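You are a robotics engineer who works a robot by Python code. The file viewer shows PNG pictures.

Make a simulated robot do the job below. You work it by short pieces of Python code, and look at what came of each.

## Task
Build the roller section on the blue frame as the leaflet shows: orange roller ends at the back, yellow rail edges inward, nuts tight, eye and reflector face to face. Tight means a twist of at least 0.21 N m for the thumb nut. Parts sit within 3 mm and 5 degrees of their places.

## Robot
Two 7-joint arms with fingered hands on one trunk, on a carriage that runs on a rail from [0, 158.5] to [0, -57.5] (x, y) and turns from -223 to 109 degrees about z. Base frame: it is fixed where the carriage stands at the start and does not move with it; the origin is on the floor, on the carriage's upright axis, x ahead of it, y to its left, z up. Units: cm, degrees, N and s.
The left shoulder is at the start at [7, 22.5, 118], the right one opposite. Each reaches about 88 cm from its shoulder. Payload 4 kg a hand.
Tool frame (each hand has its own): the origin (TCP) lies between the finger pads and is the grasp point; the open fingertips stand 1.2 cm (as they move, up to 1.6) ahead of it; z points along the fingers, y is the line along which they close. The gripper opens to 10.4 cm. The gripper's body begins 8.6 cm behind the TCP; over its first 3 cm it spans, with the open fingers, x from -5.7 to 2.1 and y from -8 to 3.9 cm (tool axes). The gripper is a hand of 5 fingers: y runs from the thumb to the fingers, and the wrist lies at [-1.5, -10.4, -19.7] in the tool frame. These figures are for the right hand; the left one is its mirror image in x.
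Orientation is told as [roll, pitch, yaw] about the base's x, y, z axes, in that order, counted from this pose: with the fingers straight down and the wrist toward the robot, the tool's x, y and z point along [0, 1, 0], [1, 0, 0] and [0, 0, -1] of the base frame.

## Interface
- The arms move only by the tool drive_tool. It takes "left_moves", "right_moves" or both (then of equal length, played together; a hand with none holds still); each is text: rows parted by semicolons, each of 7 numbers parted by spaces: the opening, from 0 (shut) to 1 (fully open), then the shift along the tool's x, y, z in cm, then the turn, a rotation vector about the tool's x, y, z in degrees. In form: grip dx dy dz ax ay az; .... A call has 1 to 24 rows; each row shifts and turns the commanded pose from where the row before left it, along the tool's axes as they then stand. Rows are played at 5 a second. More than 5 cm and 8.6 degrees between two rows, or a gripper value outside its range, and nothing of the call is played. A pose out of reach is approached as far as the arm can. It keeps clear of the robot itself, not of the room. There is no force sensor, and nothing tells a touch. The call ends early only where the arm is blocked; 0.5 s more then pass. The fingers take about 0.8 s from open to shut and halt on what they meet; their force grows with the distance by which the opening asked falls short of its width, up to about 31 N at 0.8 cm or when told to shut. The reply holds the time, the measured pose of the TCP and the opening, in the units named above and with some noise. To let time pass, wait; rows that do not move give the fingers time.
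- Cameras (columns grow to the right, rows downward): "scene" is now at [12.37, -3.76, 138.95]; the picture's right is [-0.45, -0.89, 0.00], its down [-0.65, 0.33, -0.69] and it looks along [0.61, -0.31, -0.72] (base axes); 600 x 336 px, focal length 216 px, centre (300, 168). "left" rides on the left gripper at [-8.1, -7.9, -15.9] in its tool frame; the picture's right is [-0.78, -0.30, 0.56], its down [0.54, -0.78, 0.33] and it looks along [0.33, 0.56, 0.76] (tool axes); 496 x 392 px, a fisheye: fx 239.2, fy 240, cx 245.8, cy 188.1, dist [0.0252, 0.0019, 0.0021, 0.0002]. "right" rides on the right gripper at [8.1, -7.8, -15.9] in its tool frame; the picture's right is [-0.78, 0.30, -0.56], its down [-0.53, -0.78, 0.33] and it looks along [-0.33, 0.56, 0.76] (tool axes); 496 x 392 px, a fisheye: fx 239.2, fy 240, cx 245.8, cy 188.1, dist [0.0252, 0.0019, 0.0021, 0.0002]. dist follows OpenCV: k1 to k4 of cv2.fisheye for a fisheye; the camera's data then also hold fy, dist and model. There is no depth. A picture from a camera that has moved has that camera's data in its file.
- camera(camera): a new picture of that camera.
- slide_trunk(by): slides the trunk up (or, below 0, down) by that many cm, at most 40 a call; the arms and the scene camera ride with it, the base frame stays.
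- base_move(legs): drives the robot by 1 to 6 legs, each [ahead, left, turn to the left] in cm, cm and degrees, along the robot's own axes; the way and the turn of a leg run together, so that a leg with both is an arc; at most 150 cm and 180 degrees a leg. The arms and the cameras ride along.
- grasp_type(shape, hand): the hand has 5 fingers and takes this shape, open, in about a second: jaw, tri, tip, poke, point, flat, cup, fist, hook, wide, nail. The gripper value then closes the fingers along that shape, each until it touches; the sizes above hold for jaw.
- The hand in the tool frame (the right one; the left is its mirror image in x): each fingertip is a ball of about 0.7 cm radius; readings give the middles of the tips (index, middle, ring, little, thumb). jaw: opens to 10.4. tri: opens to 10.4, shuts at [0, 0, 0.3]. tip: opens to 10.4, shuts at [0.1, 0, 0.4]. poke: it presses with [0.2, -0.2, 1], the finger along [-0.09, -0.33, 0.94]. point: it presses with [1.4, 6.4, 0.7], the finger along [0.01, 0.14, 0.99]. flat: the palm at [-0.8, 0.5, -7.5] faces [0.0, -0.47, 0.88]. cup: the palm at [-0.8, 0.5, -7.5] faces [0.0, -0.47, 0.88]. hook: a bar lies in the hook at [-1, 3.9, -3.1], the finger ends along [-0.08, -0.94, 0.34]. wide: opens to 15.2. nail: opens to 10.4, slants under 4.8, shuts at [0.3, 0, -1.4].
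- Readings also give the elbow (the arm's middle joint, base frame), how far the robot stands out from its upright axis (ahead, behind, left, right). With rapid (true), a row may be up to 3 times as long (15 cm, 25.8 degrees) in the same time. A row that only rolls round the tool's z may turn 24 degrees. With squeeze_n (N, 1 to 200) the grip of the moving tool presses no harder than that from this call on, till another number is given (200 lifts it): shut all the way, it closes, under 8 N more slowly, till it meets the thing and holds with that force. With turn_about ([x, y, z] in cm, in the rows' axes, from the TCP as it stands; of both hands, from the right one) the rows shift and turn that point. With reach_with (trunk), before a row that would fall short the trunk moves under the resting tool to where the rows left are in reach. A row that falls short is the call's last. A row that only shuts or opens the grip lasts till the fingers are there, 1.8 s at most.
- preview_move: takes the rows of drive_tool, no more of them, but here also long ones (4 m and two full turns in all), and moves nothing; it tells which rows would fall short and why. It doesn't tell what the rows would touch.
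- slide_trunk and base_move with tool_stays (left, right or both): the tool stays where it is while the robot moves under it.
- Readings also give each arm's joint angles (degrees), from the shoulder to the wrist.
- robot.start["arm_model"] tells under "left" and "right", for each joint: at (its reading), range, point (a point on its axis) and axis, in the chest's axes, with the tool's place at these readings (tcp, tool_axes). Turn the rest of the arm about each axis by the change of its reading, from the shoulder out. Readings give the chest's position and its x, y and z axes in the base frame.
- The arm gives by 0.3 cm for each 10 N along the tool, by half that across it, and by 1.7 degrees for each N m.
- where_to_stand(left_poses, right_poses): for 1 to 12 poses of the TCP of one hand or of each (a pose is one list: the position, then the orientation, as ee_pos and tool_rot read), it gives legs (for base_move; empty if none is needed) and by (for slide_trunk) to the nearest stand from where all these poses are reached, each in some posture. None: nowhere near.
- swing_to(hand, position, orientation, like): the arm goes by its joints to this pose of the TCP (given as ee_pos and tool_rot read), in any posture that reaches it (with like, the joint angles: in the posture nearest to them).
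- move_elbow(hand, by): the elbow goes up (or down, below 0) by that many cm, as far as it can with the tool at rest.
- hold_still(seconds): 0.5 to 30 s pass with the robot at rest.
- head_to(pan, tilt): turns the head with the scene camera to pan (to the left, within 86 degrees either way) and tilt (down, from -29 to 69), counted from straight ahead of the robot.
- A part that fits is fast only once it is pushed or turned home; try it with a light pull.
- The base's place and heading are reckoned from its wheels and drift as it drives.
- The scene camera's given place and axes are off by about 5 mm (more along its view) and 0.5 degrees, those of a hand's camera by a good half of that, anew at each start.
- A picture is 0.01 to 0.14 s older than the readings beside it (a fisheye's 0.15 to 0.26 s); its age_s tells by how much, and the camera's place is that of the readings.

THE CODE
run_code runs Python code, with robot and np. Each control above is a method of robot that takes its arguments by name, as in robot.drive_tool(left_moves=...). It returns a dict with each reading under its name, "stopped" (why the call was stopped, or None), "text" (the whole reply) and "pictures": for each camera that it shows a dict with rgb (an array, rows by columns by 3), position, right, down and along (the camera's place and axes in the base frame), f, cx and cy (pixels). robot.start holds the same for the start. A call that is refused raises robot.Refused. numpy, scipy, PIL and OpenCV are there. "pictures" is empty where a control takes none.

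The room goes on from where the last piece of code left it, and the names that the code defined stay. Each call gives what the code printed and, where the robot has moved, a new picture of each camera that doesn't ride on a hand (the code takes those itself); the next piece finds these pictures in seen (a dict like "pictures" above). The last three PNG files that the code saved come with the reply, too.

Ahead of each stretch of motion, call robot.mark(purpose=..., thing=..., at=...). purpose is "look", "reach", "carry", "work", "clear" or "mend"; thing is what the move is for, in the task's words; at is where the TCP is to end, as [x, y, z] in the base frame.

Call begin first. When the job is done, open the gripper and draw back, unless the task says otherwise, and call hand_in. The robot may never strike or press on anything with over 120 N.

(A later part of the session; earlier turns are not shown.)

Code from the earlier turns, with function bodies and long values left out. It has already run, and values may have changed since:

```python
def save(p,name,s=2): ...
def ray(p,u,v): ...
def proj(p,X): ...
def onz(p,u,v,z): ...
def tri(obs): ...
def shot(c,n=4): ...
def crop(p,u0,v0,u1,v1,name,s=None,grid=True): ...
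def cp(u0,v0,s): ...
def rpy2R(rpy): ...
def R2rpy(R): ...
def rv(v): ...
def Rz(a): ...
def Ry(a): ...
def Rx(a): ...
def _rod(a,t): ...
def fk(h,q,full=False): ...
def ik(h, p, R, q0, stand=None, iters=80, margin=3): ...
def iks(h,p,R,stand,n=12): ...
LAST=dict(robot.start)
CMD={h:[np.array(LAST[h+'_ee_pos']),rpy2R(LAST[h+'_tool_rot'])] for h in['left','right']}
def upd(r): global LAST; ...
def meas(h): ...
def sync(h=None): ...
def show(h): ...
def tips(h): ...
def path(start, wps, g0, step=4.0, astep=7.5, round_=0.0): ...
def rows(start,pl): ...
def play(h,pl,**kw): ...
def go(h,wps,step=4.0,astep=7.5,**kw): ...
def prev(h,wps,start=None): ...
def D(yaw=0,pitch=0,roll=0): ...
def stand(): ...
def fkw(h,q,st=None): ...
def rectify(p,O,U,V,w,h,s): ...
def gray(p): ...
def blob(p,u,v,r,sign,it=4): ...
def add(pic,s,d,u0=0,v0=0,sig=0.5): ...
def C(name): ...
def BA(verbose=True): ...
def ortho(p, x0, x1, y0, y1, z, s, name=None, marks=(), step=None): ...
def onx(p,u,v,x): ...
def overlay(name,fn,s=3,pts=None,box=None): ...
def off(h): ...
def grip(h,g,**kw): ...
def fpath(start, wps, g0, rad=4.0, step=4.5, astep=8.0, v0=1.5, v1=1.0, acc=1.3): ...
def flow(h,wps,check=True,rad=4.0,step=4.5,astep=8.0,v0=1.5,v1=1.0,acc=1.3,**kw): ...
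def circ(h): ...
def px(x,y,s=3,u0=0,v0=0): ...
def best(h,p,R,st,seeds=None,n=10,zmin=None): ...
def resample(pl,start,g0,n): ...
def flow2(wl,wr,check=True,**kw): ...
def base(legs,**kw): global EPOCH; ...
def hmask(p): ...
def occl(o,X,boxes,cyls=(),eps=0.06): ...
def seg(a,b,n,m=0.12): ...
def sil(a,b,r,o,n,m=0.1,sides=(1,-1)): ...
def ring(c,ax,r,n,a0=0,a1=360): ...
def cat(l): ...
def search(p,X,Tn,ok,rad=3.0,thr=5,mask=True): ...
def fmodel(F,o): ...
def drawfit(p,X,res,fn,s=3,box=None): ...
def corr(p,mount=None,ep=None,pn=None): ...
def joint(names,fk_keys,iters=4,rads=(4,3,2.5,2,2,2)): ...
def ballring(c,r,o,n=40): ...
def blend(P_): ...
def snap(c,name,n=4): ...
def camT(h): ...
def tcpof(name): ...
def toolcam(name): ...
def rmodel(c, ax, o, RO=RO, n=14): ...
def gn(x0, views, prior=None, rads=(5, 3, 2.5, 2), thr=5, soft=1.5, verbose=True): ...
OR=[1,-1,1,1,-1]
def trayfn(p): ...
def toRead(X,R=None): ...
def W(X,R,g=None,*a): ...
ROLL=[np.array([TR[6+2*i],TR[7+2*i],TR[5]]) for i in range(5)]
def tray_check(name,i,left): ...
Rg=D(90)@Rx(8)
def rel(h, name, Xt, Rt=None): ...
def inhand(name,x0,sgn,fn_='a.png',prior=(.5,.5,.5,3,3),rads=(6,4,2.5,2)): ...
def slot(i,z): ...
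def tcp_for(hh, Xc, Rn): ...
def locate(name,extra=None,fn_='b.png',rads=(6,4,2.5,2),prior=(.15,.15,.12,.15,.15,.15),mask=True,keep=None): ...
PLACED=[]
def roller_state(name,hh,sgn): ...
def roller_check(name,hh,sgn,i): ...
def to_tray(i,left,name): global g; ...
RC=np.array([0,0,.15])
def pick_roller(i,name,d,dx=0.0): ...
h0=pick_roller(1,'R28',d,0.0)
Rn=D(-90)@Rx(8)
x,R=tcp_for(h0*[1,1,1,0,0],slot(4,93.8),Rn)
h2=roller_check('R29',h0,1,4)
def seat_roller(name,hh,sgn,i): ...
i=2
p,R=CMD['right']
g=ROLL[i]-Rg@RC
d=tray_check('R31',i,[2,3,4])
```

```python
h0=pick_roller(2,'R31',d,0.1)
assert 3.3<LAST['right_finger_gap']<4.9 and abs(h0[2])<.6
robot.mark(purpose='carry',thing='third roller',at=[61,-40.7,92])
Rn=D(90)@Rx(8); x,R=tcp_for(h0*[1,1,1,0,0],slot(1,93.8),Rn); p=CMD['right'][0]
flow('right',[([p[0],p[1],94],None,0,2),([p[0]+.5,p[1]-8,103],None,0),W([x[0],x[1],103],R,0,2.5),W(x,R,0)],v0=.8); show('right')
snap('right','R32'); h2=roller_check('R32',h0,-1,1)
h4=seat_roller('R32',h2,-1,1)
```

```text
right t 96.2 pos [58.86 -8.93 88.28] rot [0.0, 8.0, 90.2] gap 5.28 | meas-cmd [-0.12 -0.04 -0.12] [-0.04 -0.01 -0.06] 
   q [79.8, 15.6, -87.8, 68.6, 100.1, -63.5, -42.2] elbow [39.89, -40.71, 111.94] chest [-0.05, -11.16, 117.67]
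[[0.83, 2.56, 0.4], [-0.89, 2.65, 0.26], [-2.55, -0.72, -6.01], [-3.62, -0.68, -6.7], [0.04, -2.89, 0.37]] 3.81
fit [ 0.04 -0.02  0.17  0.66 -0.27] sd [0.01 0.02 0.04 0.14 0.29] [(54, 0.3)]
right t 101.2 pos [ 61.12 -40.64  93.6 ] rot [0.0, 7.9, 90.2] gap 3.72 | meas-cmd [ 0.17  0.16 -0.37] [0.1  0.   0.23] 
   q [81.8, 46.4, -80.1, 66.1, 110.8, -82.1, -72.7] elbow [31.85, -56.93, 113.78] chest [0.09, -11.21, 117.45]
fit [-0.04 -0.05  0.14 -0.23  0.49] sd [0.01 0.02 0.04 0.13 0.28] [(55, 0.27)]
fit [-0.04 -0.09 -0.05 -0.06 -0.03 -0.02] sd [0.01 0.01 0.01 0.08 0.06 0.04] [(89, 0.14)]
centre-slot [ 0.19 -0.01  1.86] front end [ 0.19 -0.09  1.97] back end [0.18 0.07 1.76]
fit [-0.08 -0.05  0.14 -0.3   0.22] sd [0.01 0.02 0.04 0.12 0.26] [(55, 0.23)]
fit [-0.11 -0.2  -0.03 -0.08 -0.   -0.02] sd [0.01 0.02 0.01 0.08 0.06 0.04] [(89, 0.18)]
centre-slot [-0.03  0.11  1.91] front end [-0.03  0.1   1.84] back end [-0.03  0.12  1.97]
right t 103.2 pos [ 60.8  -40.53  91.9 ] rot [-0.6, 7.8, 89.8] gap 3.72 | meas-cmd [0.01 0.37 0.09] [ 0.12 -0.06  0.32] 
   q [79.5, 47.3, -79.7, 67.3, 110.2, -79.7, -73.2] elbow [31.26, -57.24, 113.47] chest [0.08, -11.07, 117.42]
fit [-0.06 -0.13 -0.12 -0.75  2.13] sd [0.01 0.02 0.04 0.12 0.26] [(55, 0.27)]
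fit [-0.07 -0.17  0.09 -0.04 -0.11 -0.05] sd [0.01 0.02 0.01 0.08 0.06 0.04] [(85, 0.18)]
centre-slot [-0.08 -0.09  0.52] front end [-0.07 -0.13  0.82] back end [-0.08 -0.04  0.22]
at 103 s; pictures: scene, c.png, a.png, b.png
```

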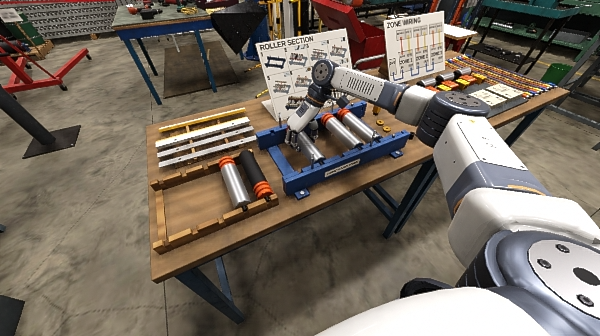

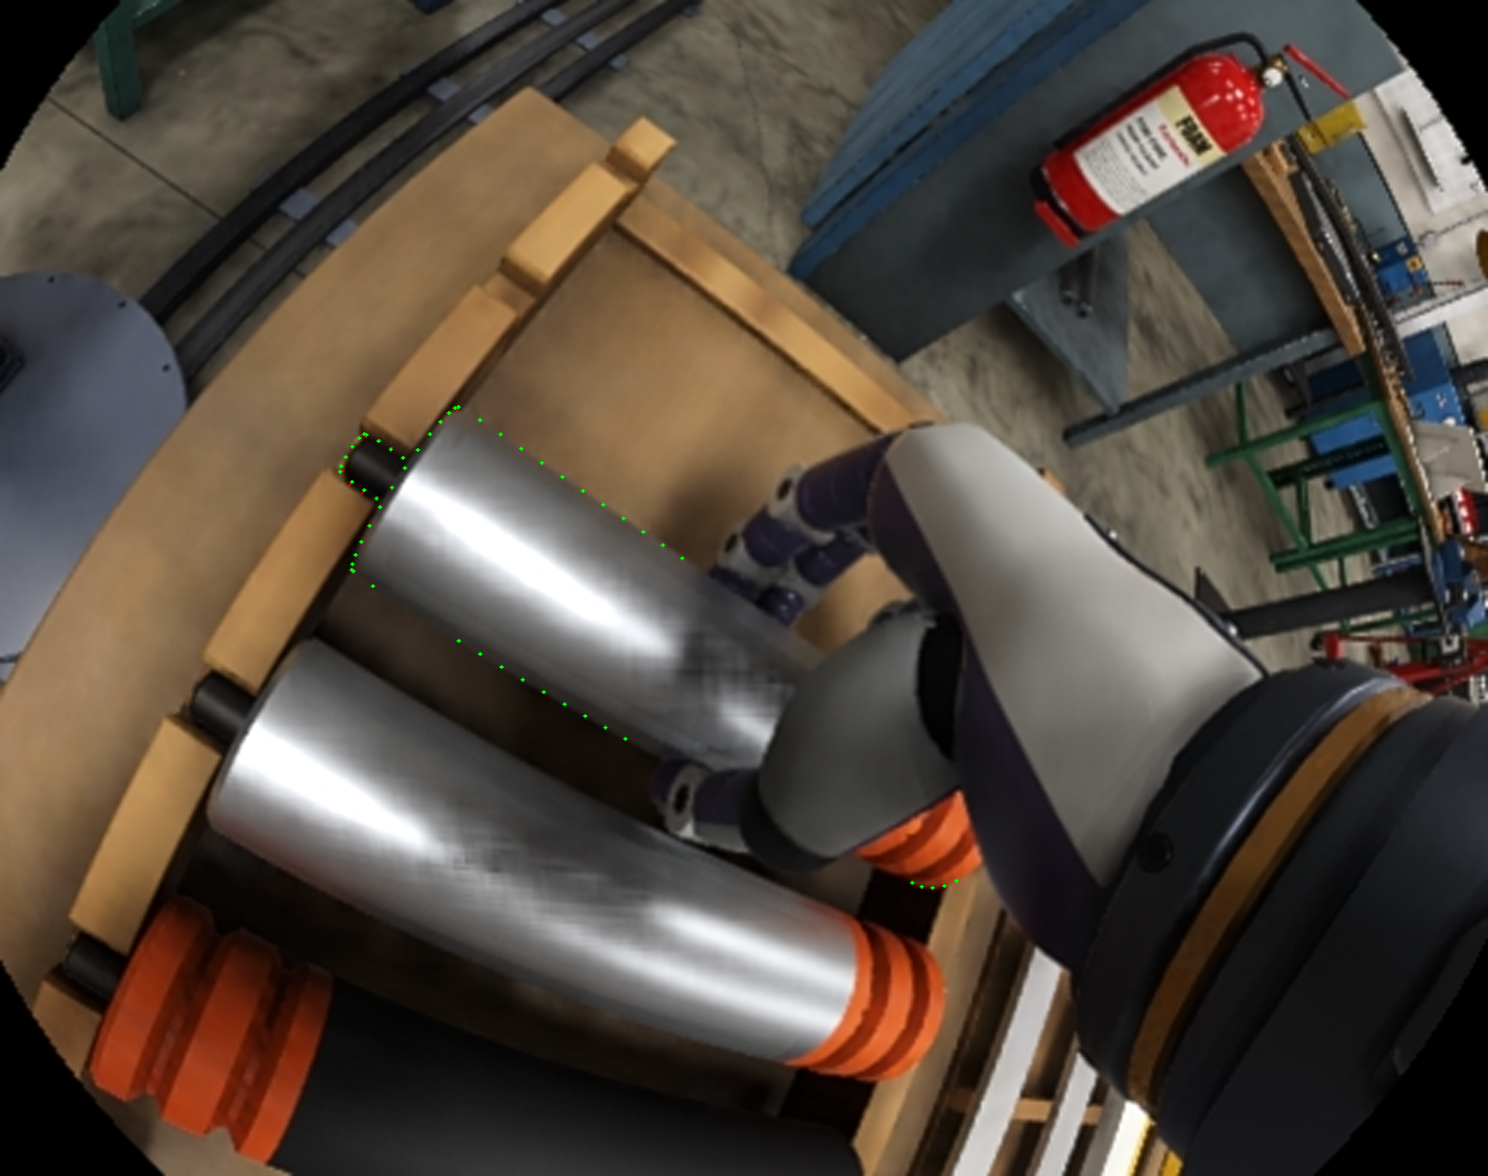

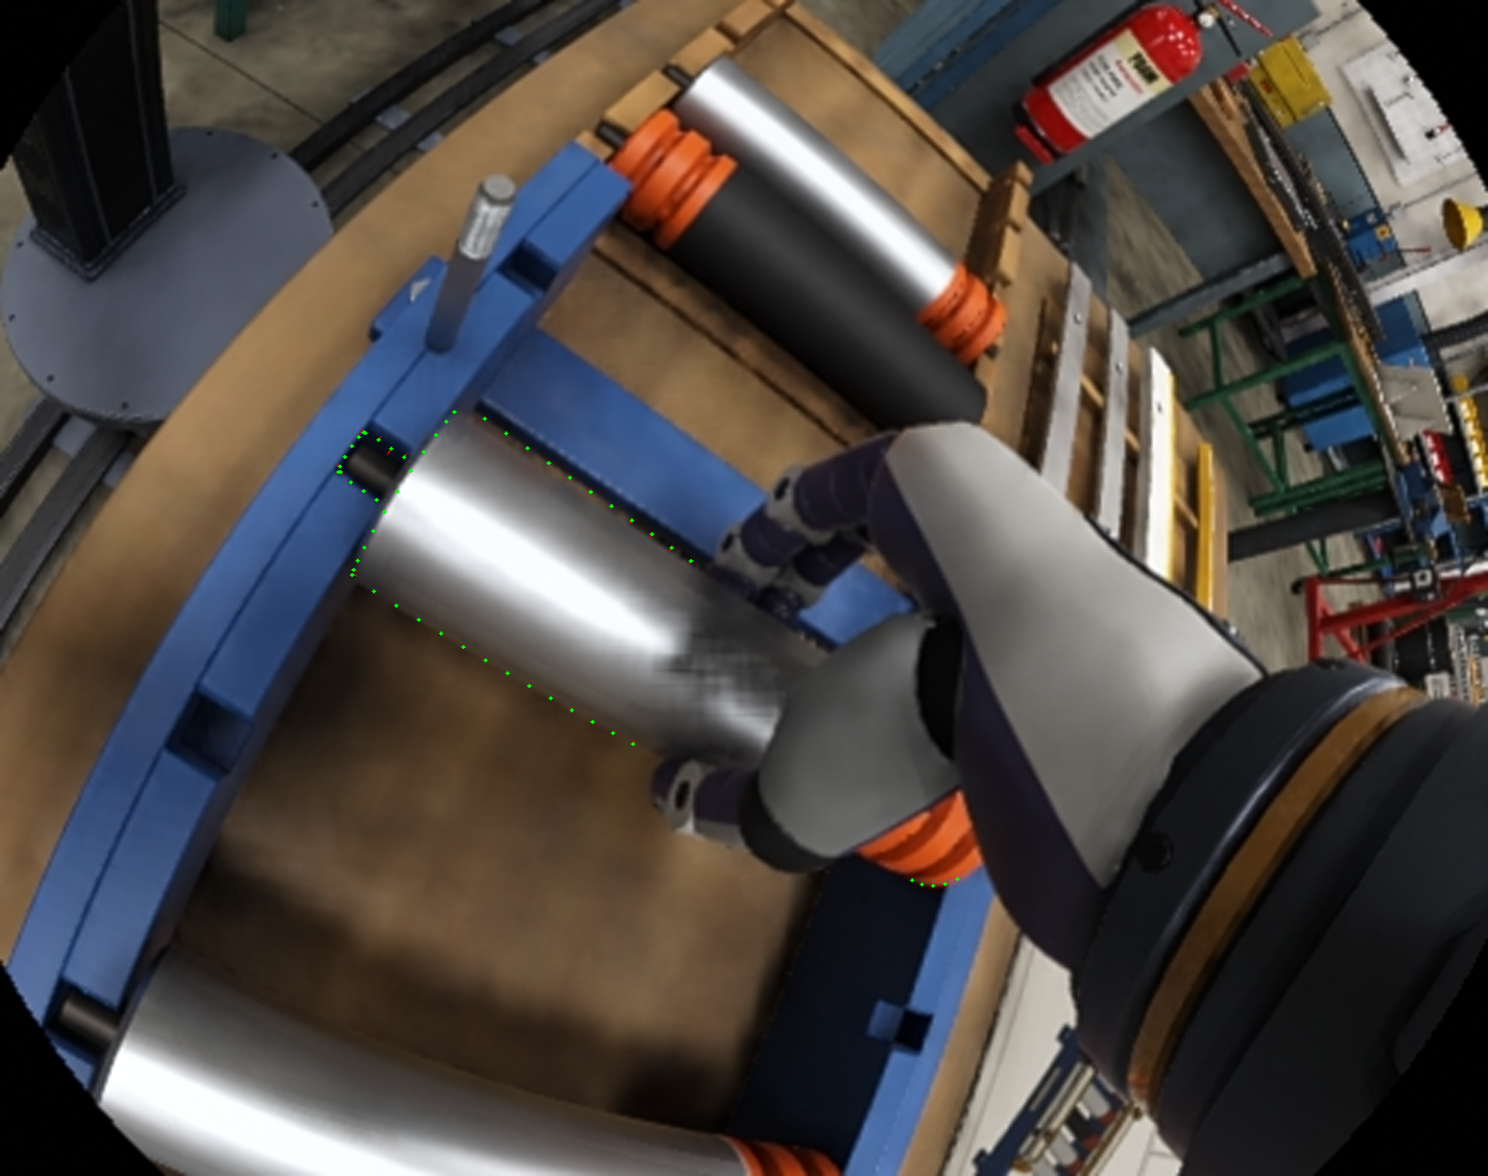

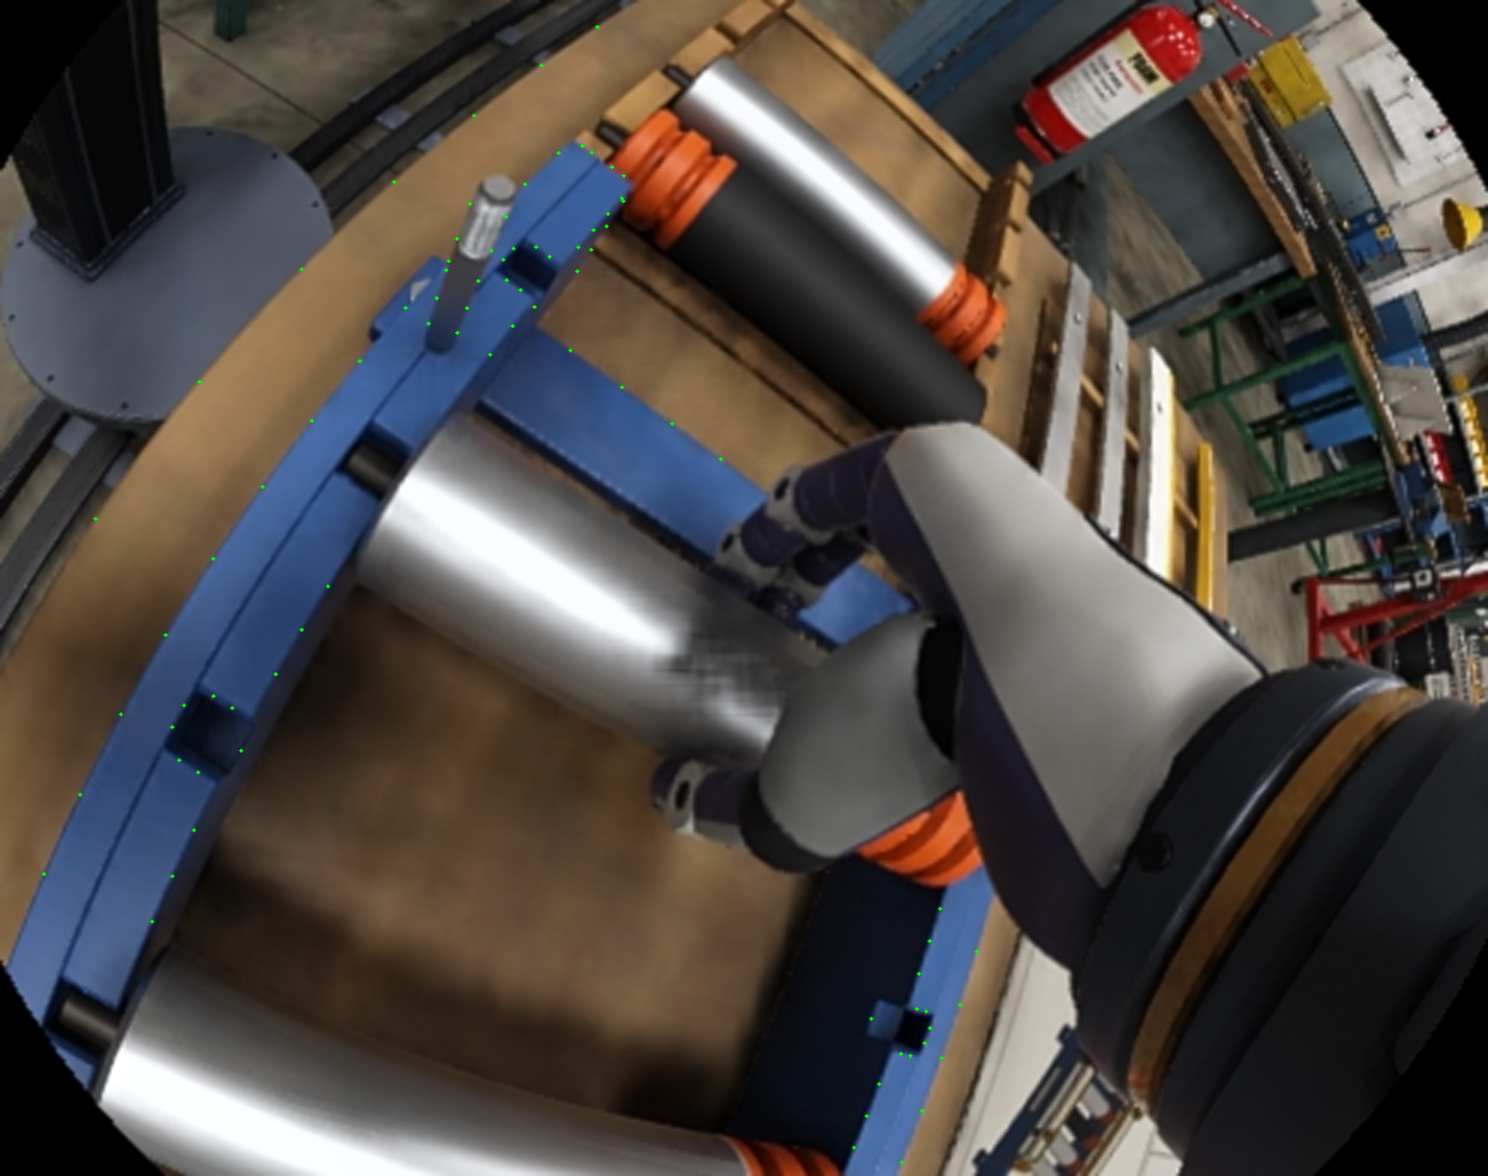

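```python
robot.mark(purpose='clear',thing='third roller',at=[61,-39,102])
grip('right',0.51); PLACED.append(1)
snap('right','R33'); overlay('R33','b.png',pts={})
d=to_tray(3,[3,4],'R34')
```

```text
right t 108.3 pos [ 58.65 -14.98  91.89] rot [-0.2, 8.0, 90.1] gap 5.33 | meas-cmd [-0.29  0.14 -0.02] [ 0.   -0.2   0.16] 
   q [82.7, 25.0, -86.8, 76.0, 103.0, -66.5, -43.6] elbow [38.43, -46.01, 113.92] chest [-0.04, -10.96, 117.79]
fit [-0.1  -0.   -0.15 -0.17] sd [0.01 0.01 0.03 0.09] [(52, 0.35)]
tcp-aim [-0.28  0.11 -0.01]
at 108 s; pictures: scene, b.png, a.png
```

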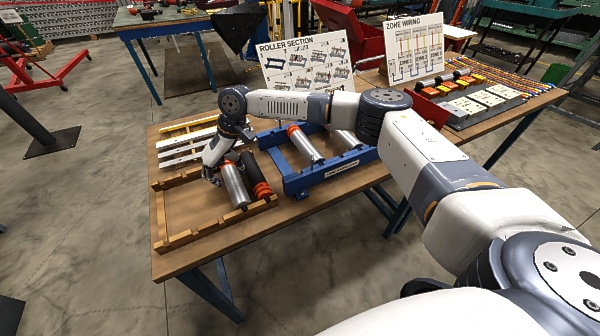

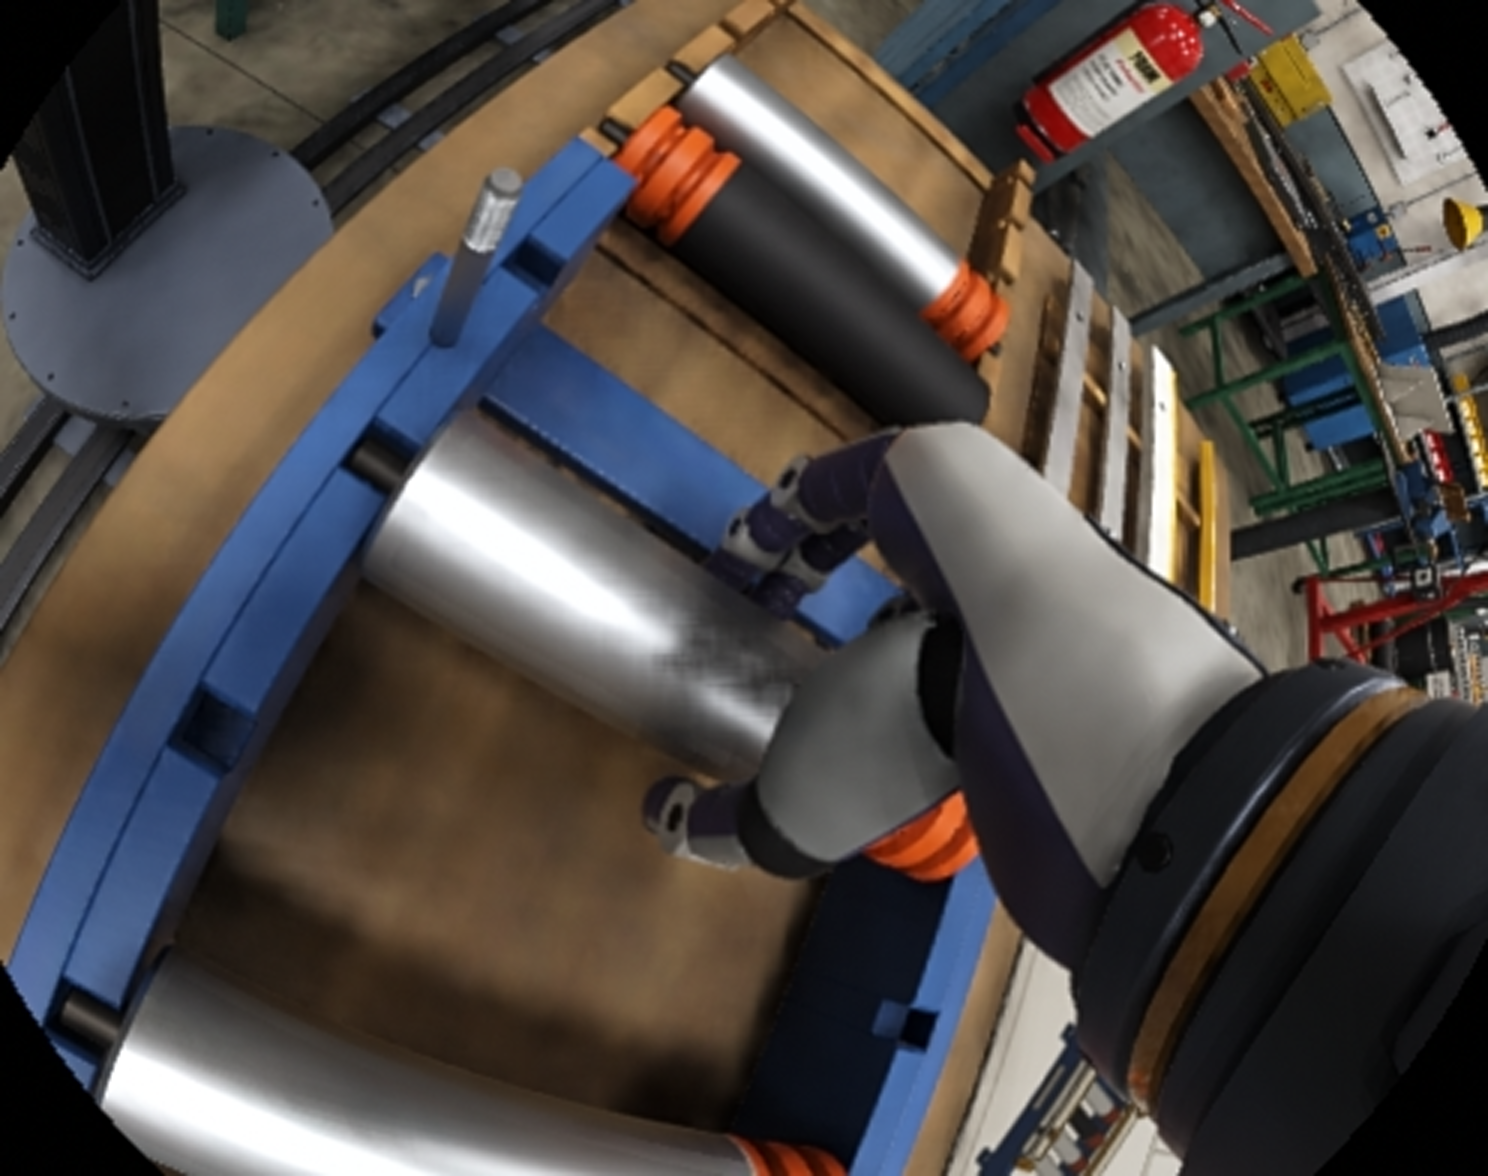

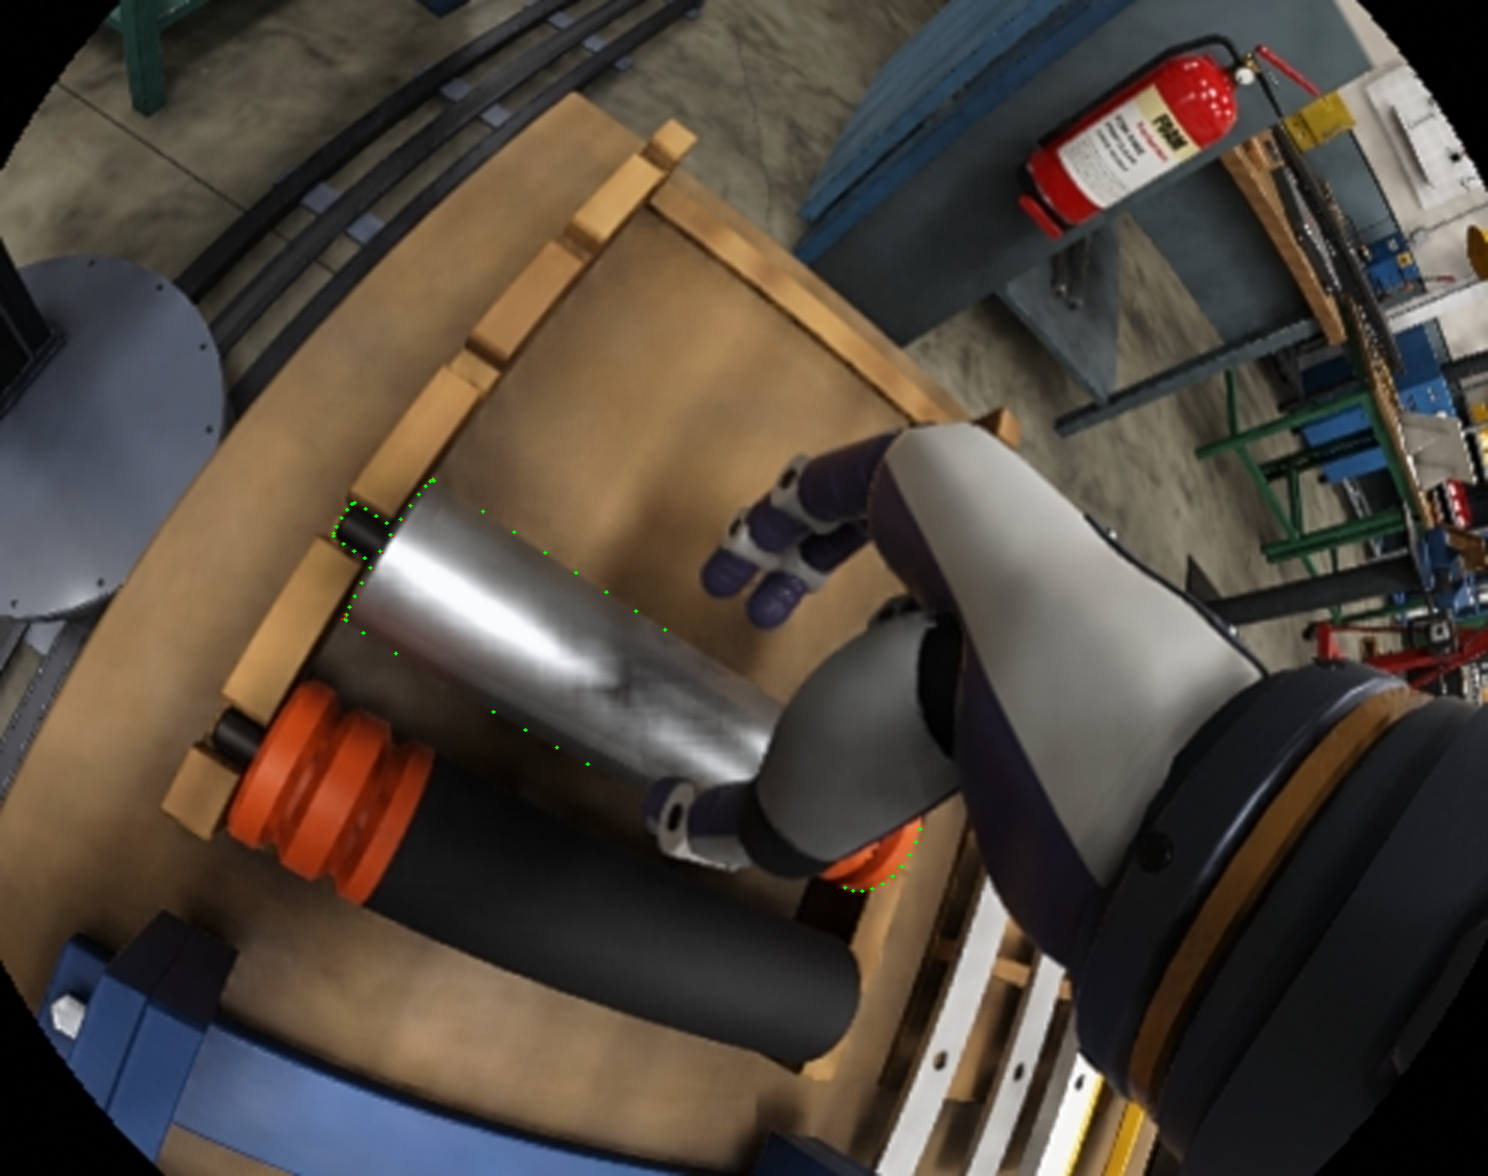

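```python
h0=pick_roller(3,'R34',d,0.1)
assert 3.3<LAST['right_finger_gap']<4.9 and abs(h0[2])<.6
robot.mark(purpose='carry',thing='fourth roller',at=[61,-33.5,92])
Rn=D(90)@Rx(8); x,R=tcp_for(h0*[1,1,1,0,0],slot(0,93.8),Rn); p=CMD['right'][0]
flow('right',[([p[0],p[1],98],None,0,3.5),W([x[0],x[1],98],R,0,2.5),W(x,R,0)],v0=.8); show('right')
snap('right','R35'); h2=roller_check('R35',h0,-1,0)
h4=seat_roller('R35',h2,-1,0)
```

```text
right t 109.3 pos [ 59.12 -15.63  88.43] rot [0.0, 8.0, 89.7] gap 5.15 | meas-cmd [-0.1   0.09  0.07] [-0.09 -0.15 -0.11] 
   q [79.3, 24.9, -87.0, 73.8, 101.6, -64.5, -46.1] elbow [38.52, -46.16, 112.12] chest [-0.02, -10.85, 117.79]
[[0.76, 2.88, 0.38], [-0.88, 2.91, 0.43], [-2.47, -0.76, -6.02], [-3.6, -0.73, -6.61], [0.0, -2.79, 0.33]] 3.87
fit [ 0.11  0.21  0.06 -0.25  0.17] sd [0.01 0.02 0.04 0.15 0.31] [(51, 0.37)]
right t 113.2 pos [ 61.18 -33.72  93.63] rot [0.0, 8.0, 89.7] gap 3.72 | meas-cmd [ 0.15  0.13 -0.26] [-0.    0.   -0.27] 
   q [82.1, 42.0, -81.3, 70.9, 109.1, -77.7, -63.9] elbow [33.18, -54.57, 114.3] chest [0.02, -11.04, 117.64]
fit [ 0.08  0.13  0.11 -1.03  0.5 ] sd [0.01 0.02 0.04 0.12 0.25] [(56, 0.21)]
fit [-0.07 -0.18 -0.03 -0.11  0.1  -0.02] sd [0.01 0.01 0.02 0.1  0.07 0.04] [(58, 0.24)]
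centre-slot [ 0.08 -0.16  1.94] front end [ 0.08 -0.28  2.09] back end [ 0.08 -0.05  1.78]
fit [ 0.08  0.12  0.13 -0.9   0.48] sd [0.01 0.02 0.04 0.12 0.26] [(56, 0.19)]
fit [-0.01 -0.18 -0.15 -0.11  0.03  0.04] sd [0.01 0.01 0.02 0.09 0.07 0.04] [(58, 0.2)]
centre-slot [-0.01 -0.04  1.67] front end [-0.01 -0.04  1.67] back end [-0.01 -0.04  1.67]
right t 115.2 pos [ 61.12 -33.52  91.79] rot [-0.5, 7.8, 89.0] gap 3.72 | meas-cmd [ 0.17  0.13 -0.11] [ 0.05  0.3  -0.28] 
   q [80.1, 42.1, -81.2, 71.4, 108.1, -75.2, -64.1] elbow [33.16, -54.88, 113.28] chest [0.04, -11.04, 117.64]
fit [ 0.07  0.13  0.16 -0.82  0.36] sd [0.01 0.02 0.04 0.12 0.26] [(55, 0.12)]
fit [-0.03 -0.14  0.02 -0.04 -0.08  0.04] sd [0.01 0.01 0.02 0.1  0.08 0.05] [(54, 0.26)]
centre-slot [0.12 0.05 0.08] front end [0.12 0.06 0.05] back end [0.12 0.04 0.11]
at 115 s; pictures: scene, c.png, a.png, b.png
```

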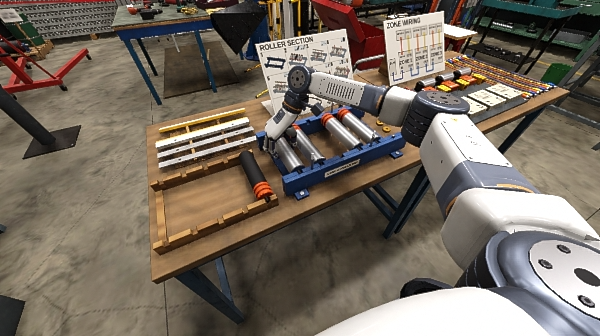

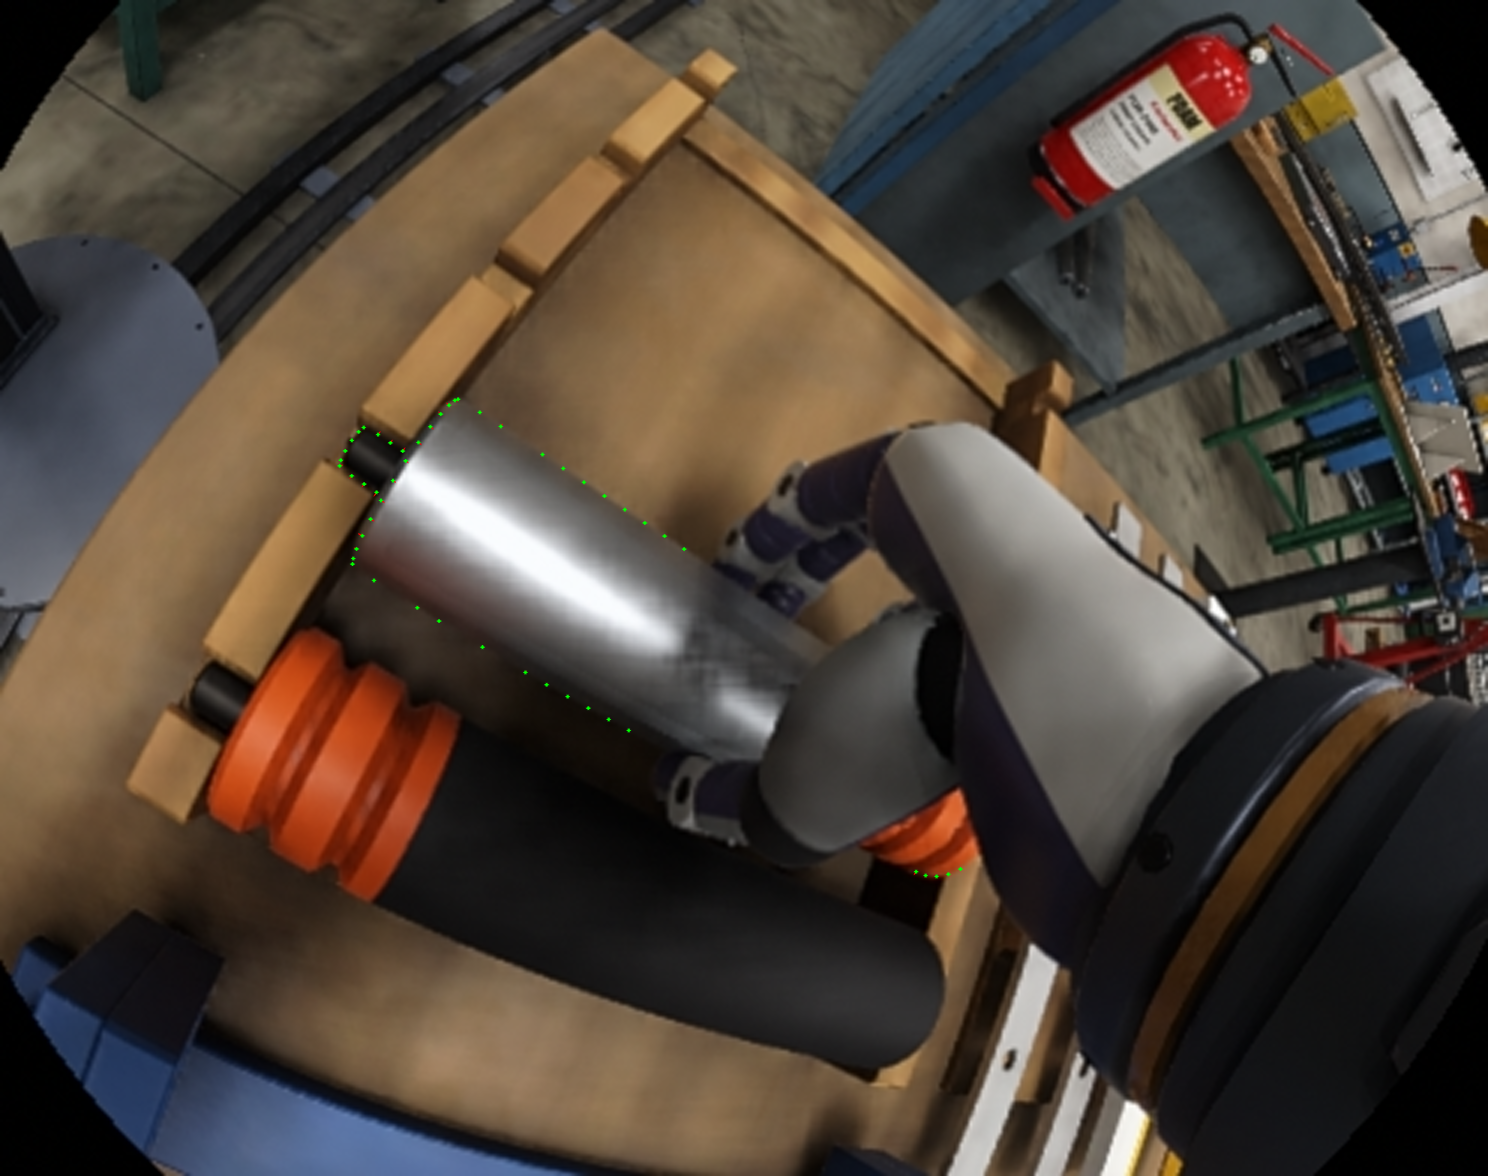

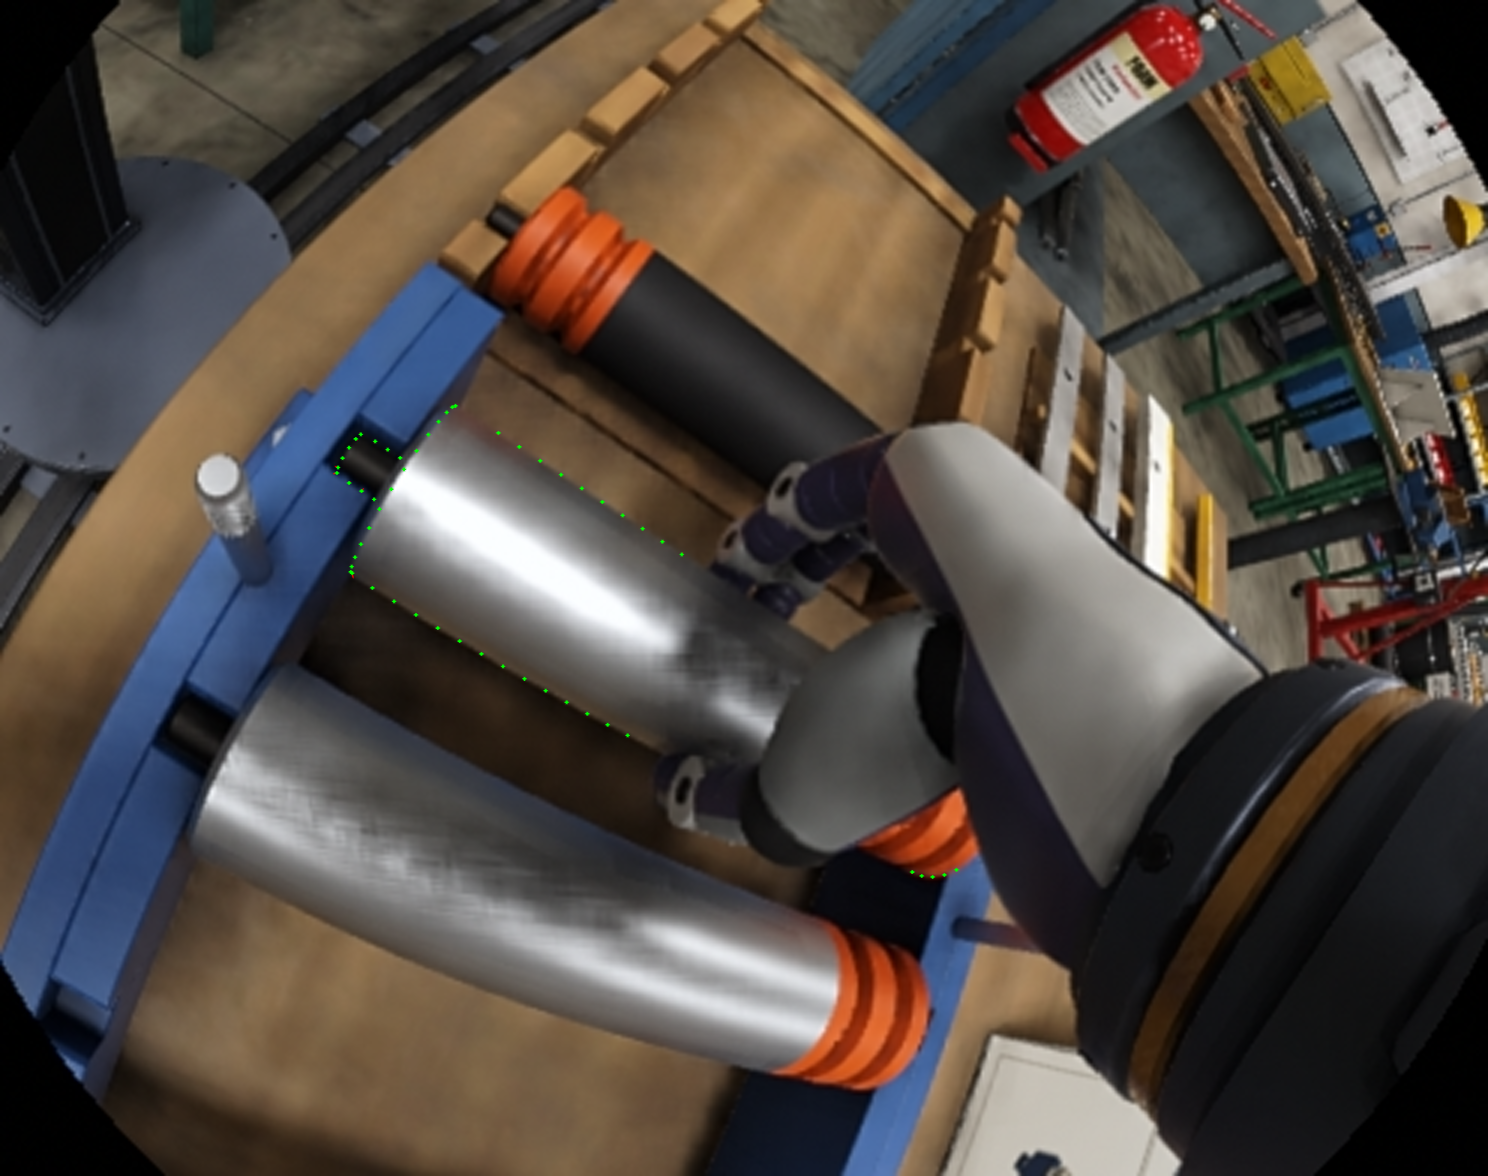

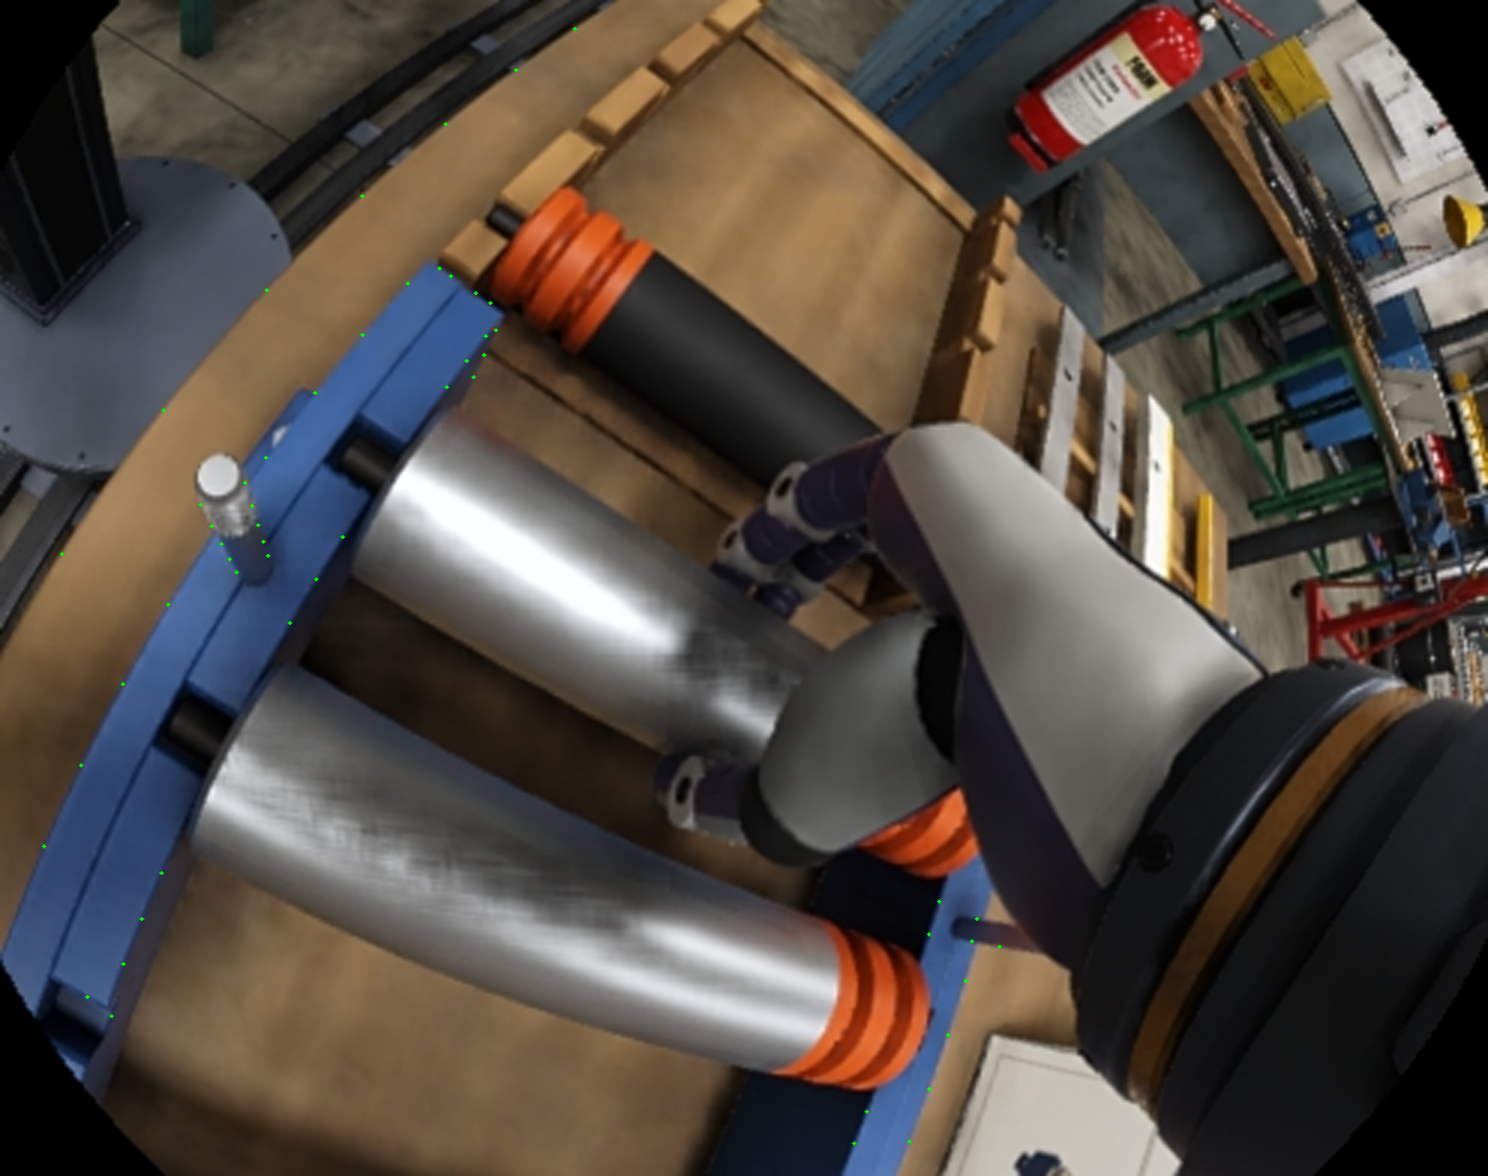

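```python
robot.mark(purpose='clear',thing='fourth roller',at=[61,-32,98])
grip('right',0.51); PLACED.append(0)
i=4; robot.mark(purpose='reach',thing='black roller in the tray',at=[59,-22,88.5])
p,R=CMD['right']; g=ROLL[i]-Rg@RC
flow('right',[(p-R@[0,0,6.5],R,0.51,2.5),W(g-Rg@[0,0,9.5],Rg,0.53,3),W(g-Rg@[0,0,3.5],Rg,0.53)]); show('right')
snap('right','R36'); d=tray_check('R36',i,[4]); print('tcp-aim',(tcpof('R36')[0]-(g-Rg@[0,0,3.5])).round(2))
```

```text
right t 118.6 pos [ 58.91 -21.73  91.81] rot [-0.1, 8.1, 89.7] gap 5.39 | meas-cmd [-0.01 -0.   -0.1 ] [-0.1  -0.1  -0.26] 
   q [80.4, 33.3, -83.3, 78.5, 103.2, -69.7, -48.8] elbow [36.34, -50.73, 113.18] chest [0.07, -11.0, 117.91]
fit [ 0.08  0.11 -0.19 -0.09] sd [0.01 0.01 0.03 0.08] [(64, 0.39)]
tcp-aim [-0.08  0.01 -0.15]
at 119 s; pictures: scene, a.png
```

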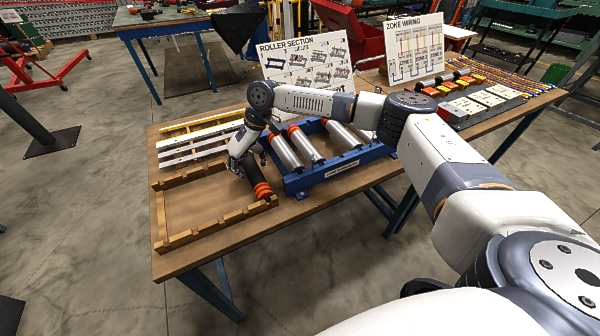

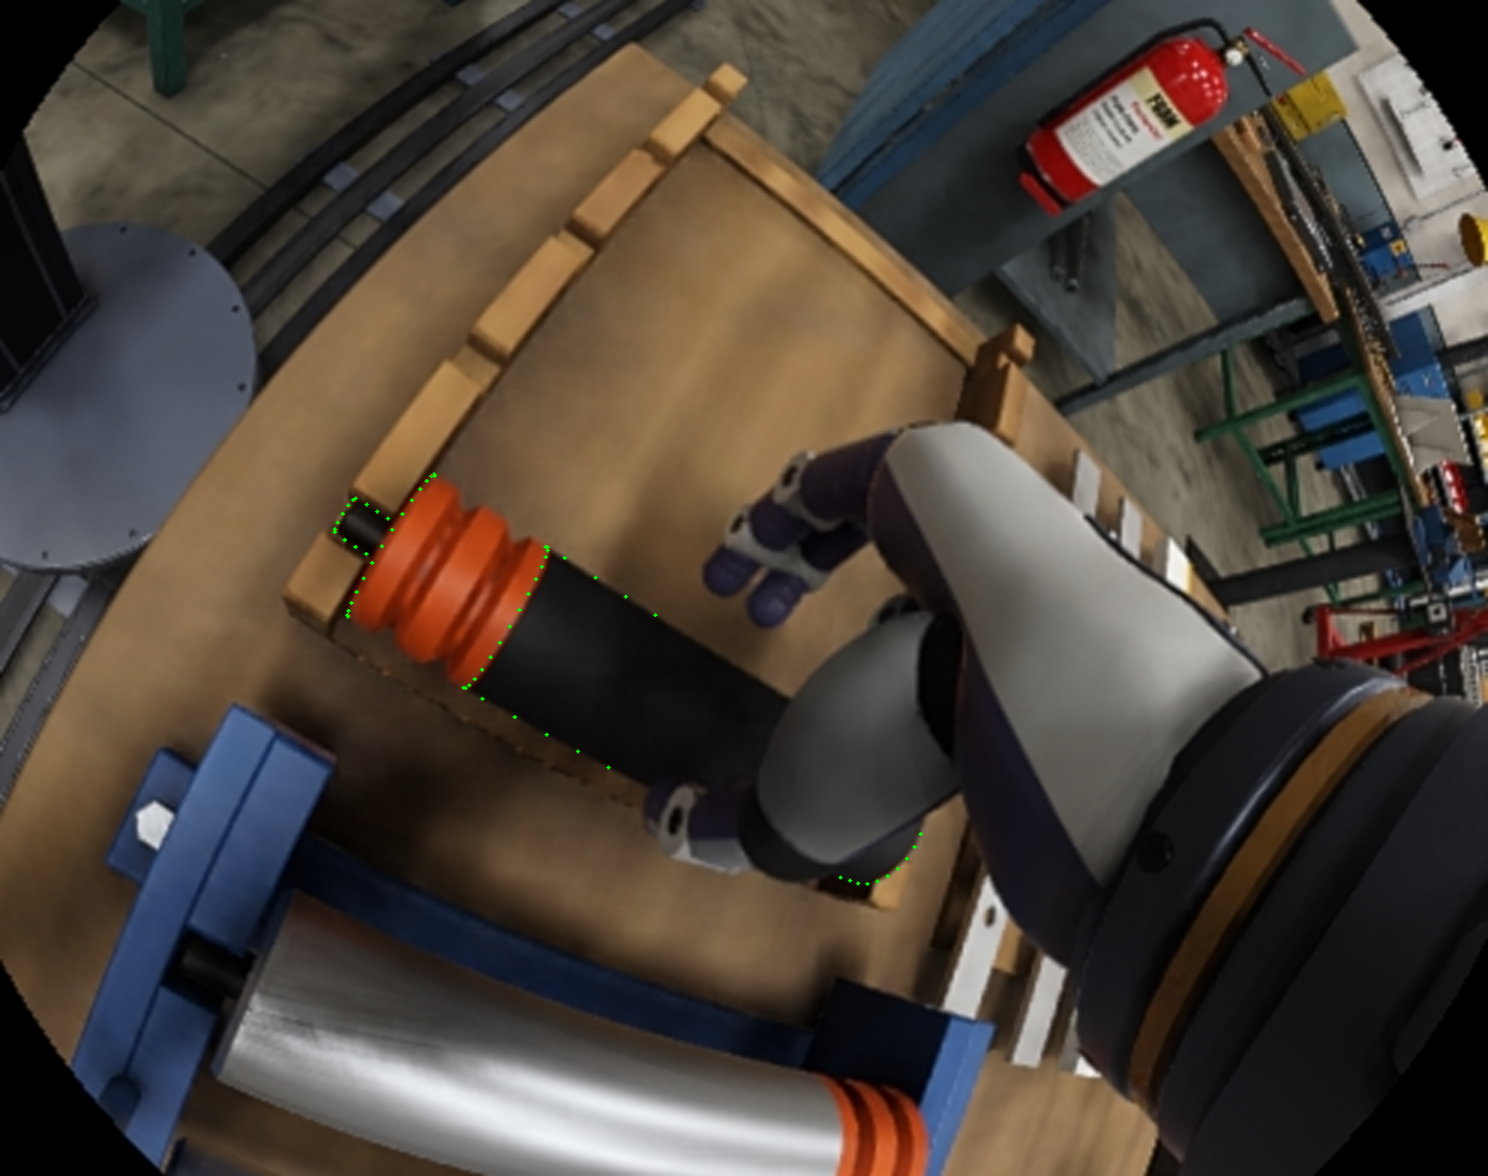

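```python
h0=pick_roller(4,'R36',d,0.1)
assert 3.3<LAST['right_finger_gap']<4.9 and abs(h0[2])<.6
robot.mark(purpose='carry',thing='black roller, turned so the orange end is at the back',at=[61,-47.9,92])
p=CMD['right'][0]
go('right',[(p+[0,0,1.5],None,0,.75),(p+[0,0,7],None,0,2.75)]); show('right'); print(LAST['right_fingertips'])
snap('right','R37'); h1=inhand('R37',h0,1)
```

```text
right t 119.5 pos [ 59.08 -22.18  88.41] rot [0.0, 7.9, 90.2] gap 5.29 | meas-cmd [-0.1  -0.07 -0.07] [ 0.02 -0.06 -0.04] 
   q [78.4, 32.9, -85.2, 76.5, 103.4, -67.1, -52.1] elbow [35.78, -50.16, 111.76] chest [0.07, -10.97, 117.67]
[[0.76, 2.95, 0.4], [-0.87, 2.9, 0.32], [-2.48, -0.69, -6.0], [-3.58, -0.8, -6.59], [0.0, -2.68, 0.26]] 3.96
fit [0.1  0.12 0.19 0.05 0.43] sd [0.01 0.02 0.04 0.1  0.21] [(63, 0.31)]
right t 122.8 pos [ 59.1  -22.13  95.52] rot [0.0, 7.9, 90.2] gap 3.82 | meas-cmd [-0.08 -0.02  0.04] [ 0.02 -0.06 -0.04] 
   q [85.2, 33.4, -83.3, 78.3, 106.5, -73.1, -48.3] elbow [36.11, -50.43, 115.15] chest [0.14, -11.02, 117.34]
[[0.76, 2.95, 0.4], [-0.87, 2.9, 0.32], [-2.48, -0.51, -6.47], [-3.7, -0.5, -7.02], [0.0, -2.68, 0.26]]
fit [ 0.08  0.17  0.38  0.35 -0.42] sd [0.01 0.01 0.03 0.09 0.19] [(65, 0.26)]
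at 123 s; pictures: scene, c.png, a.png
```

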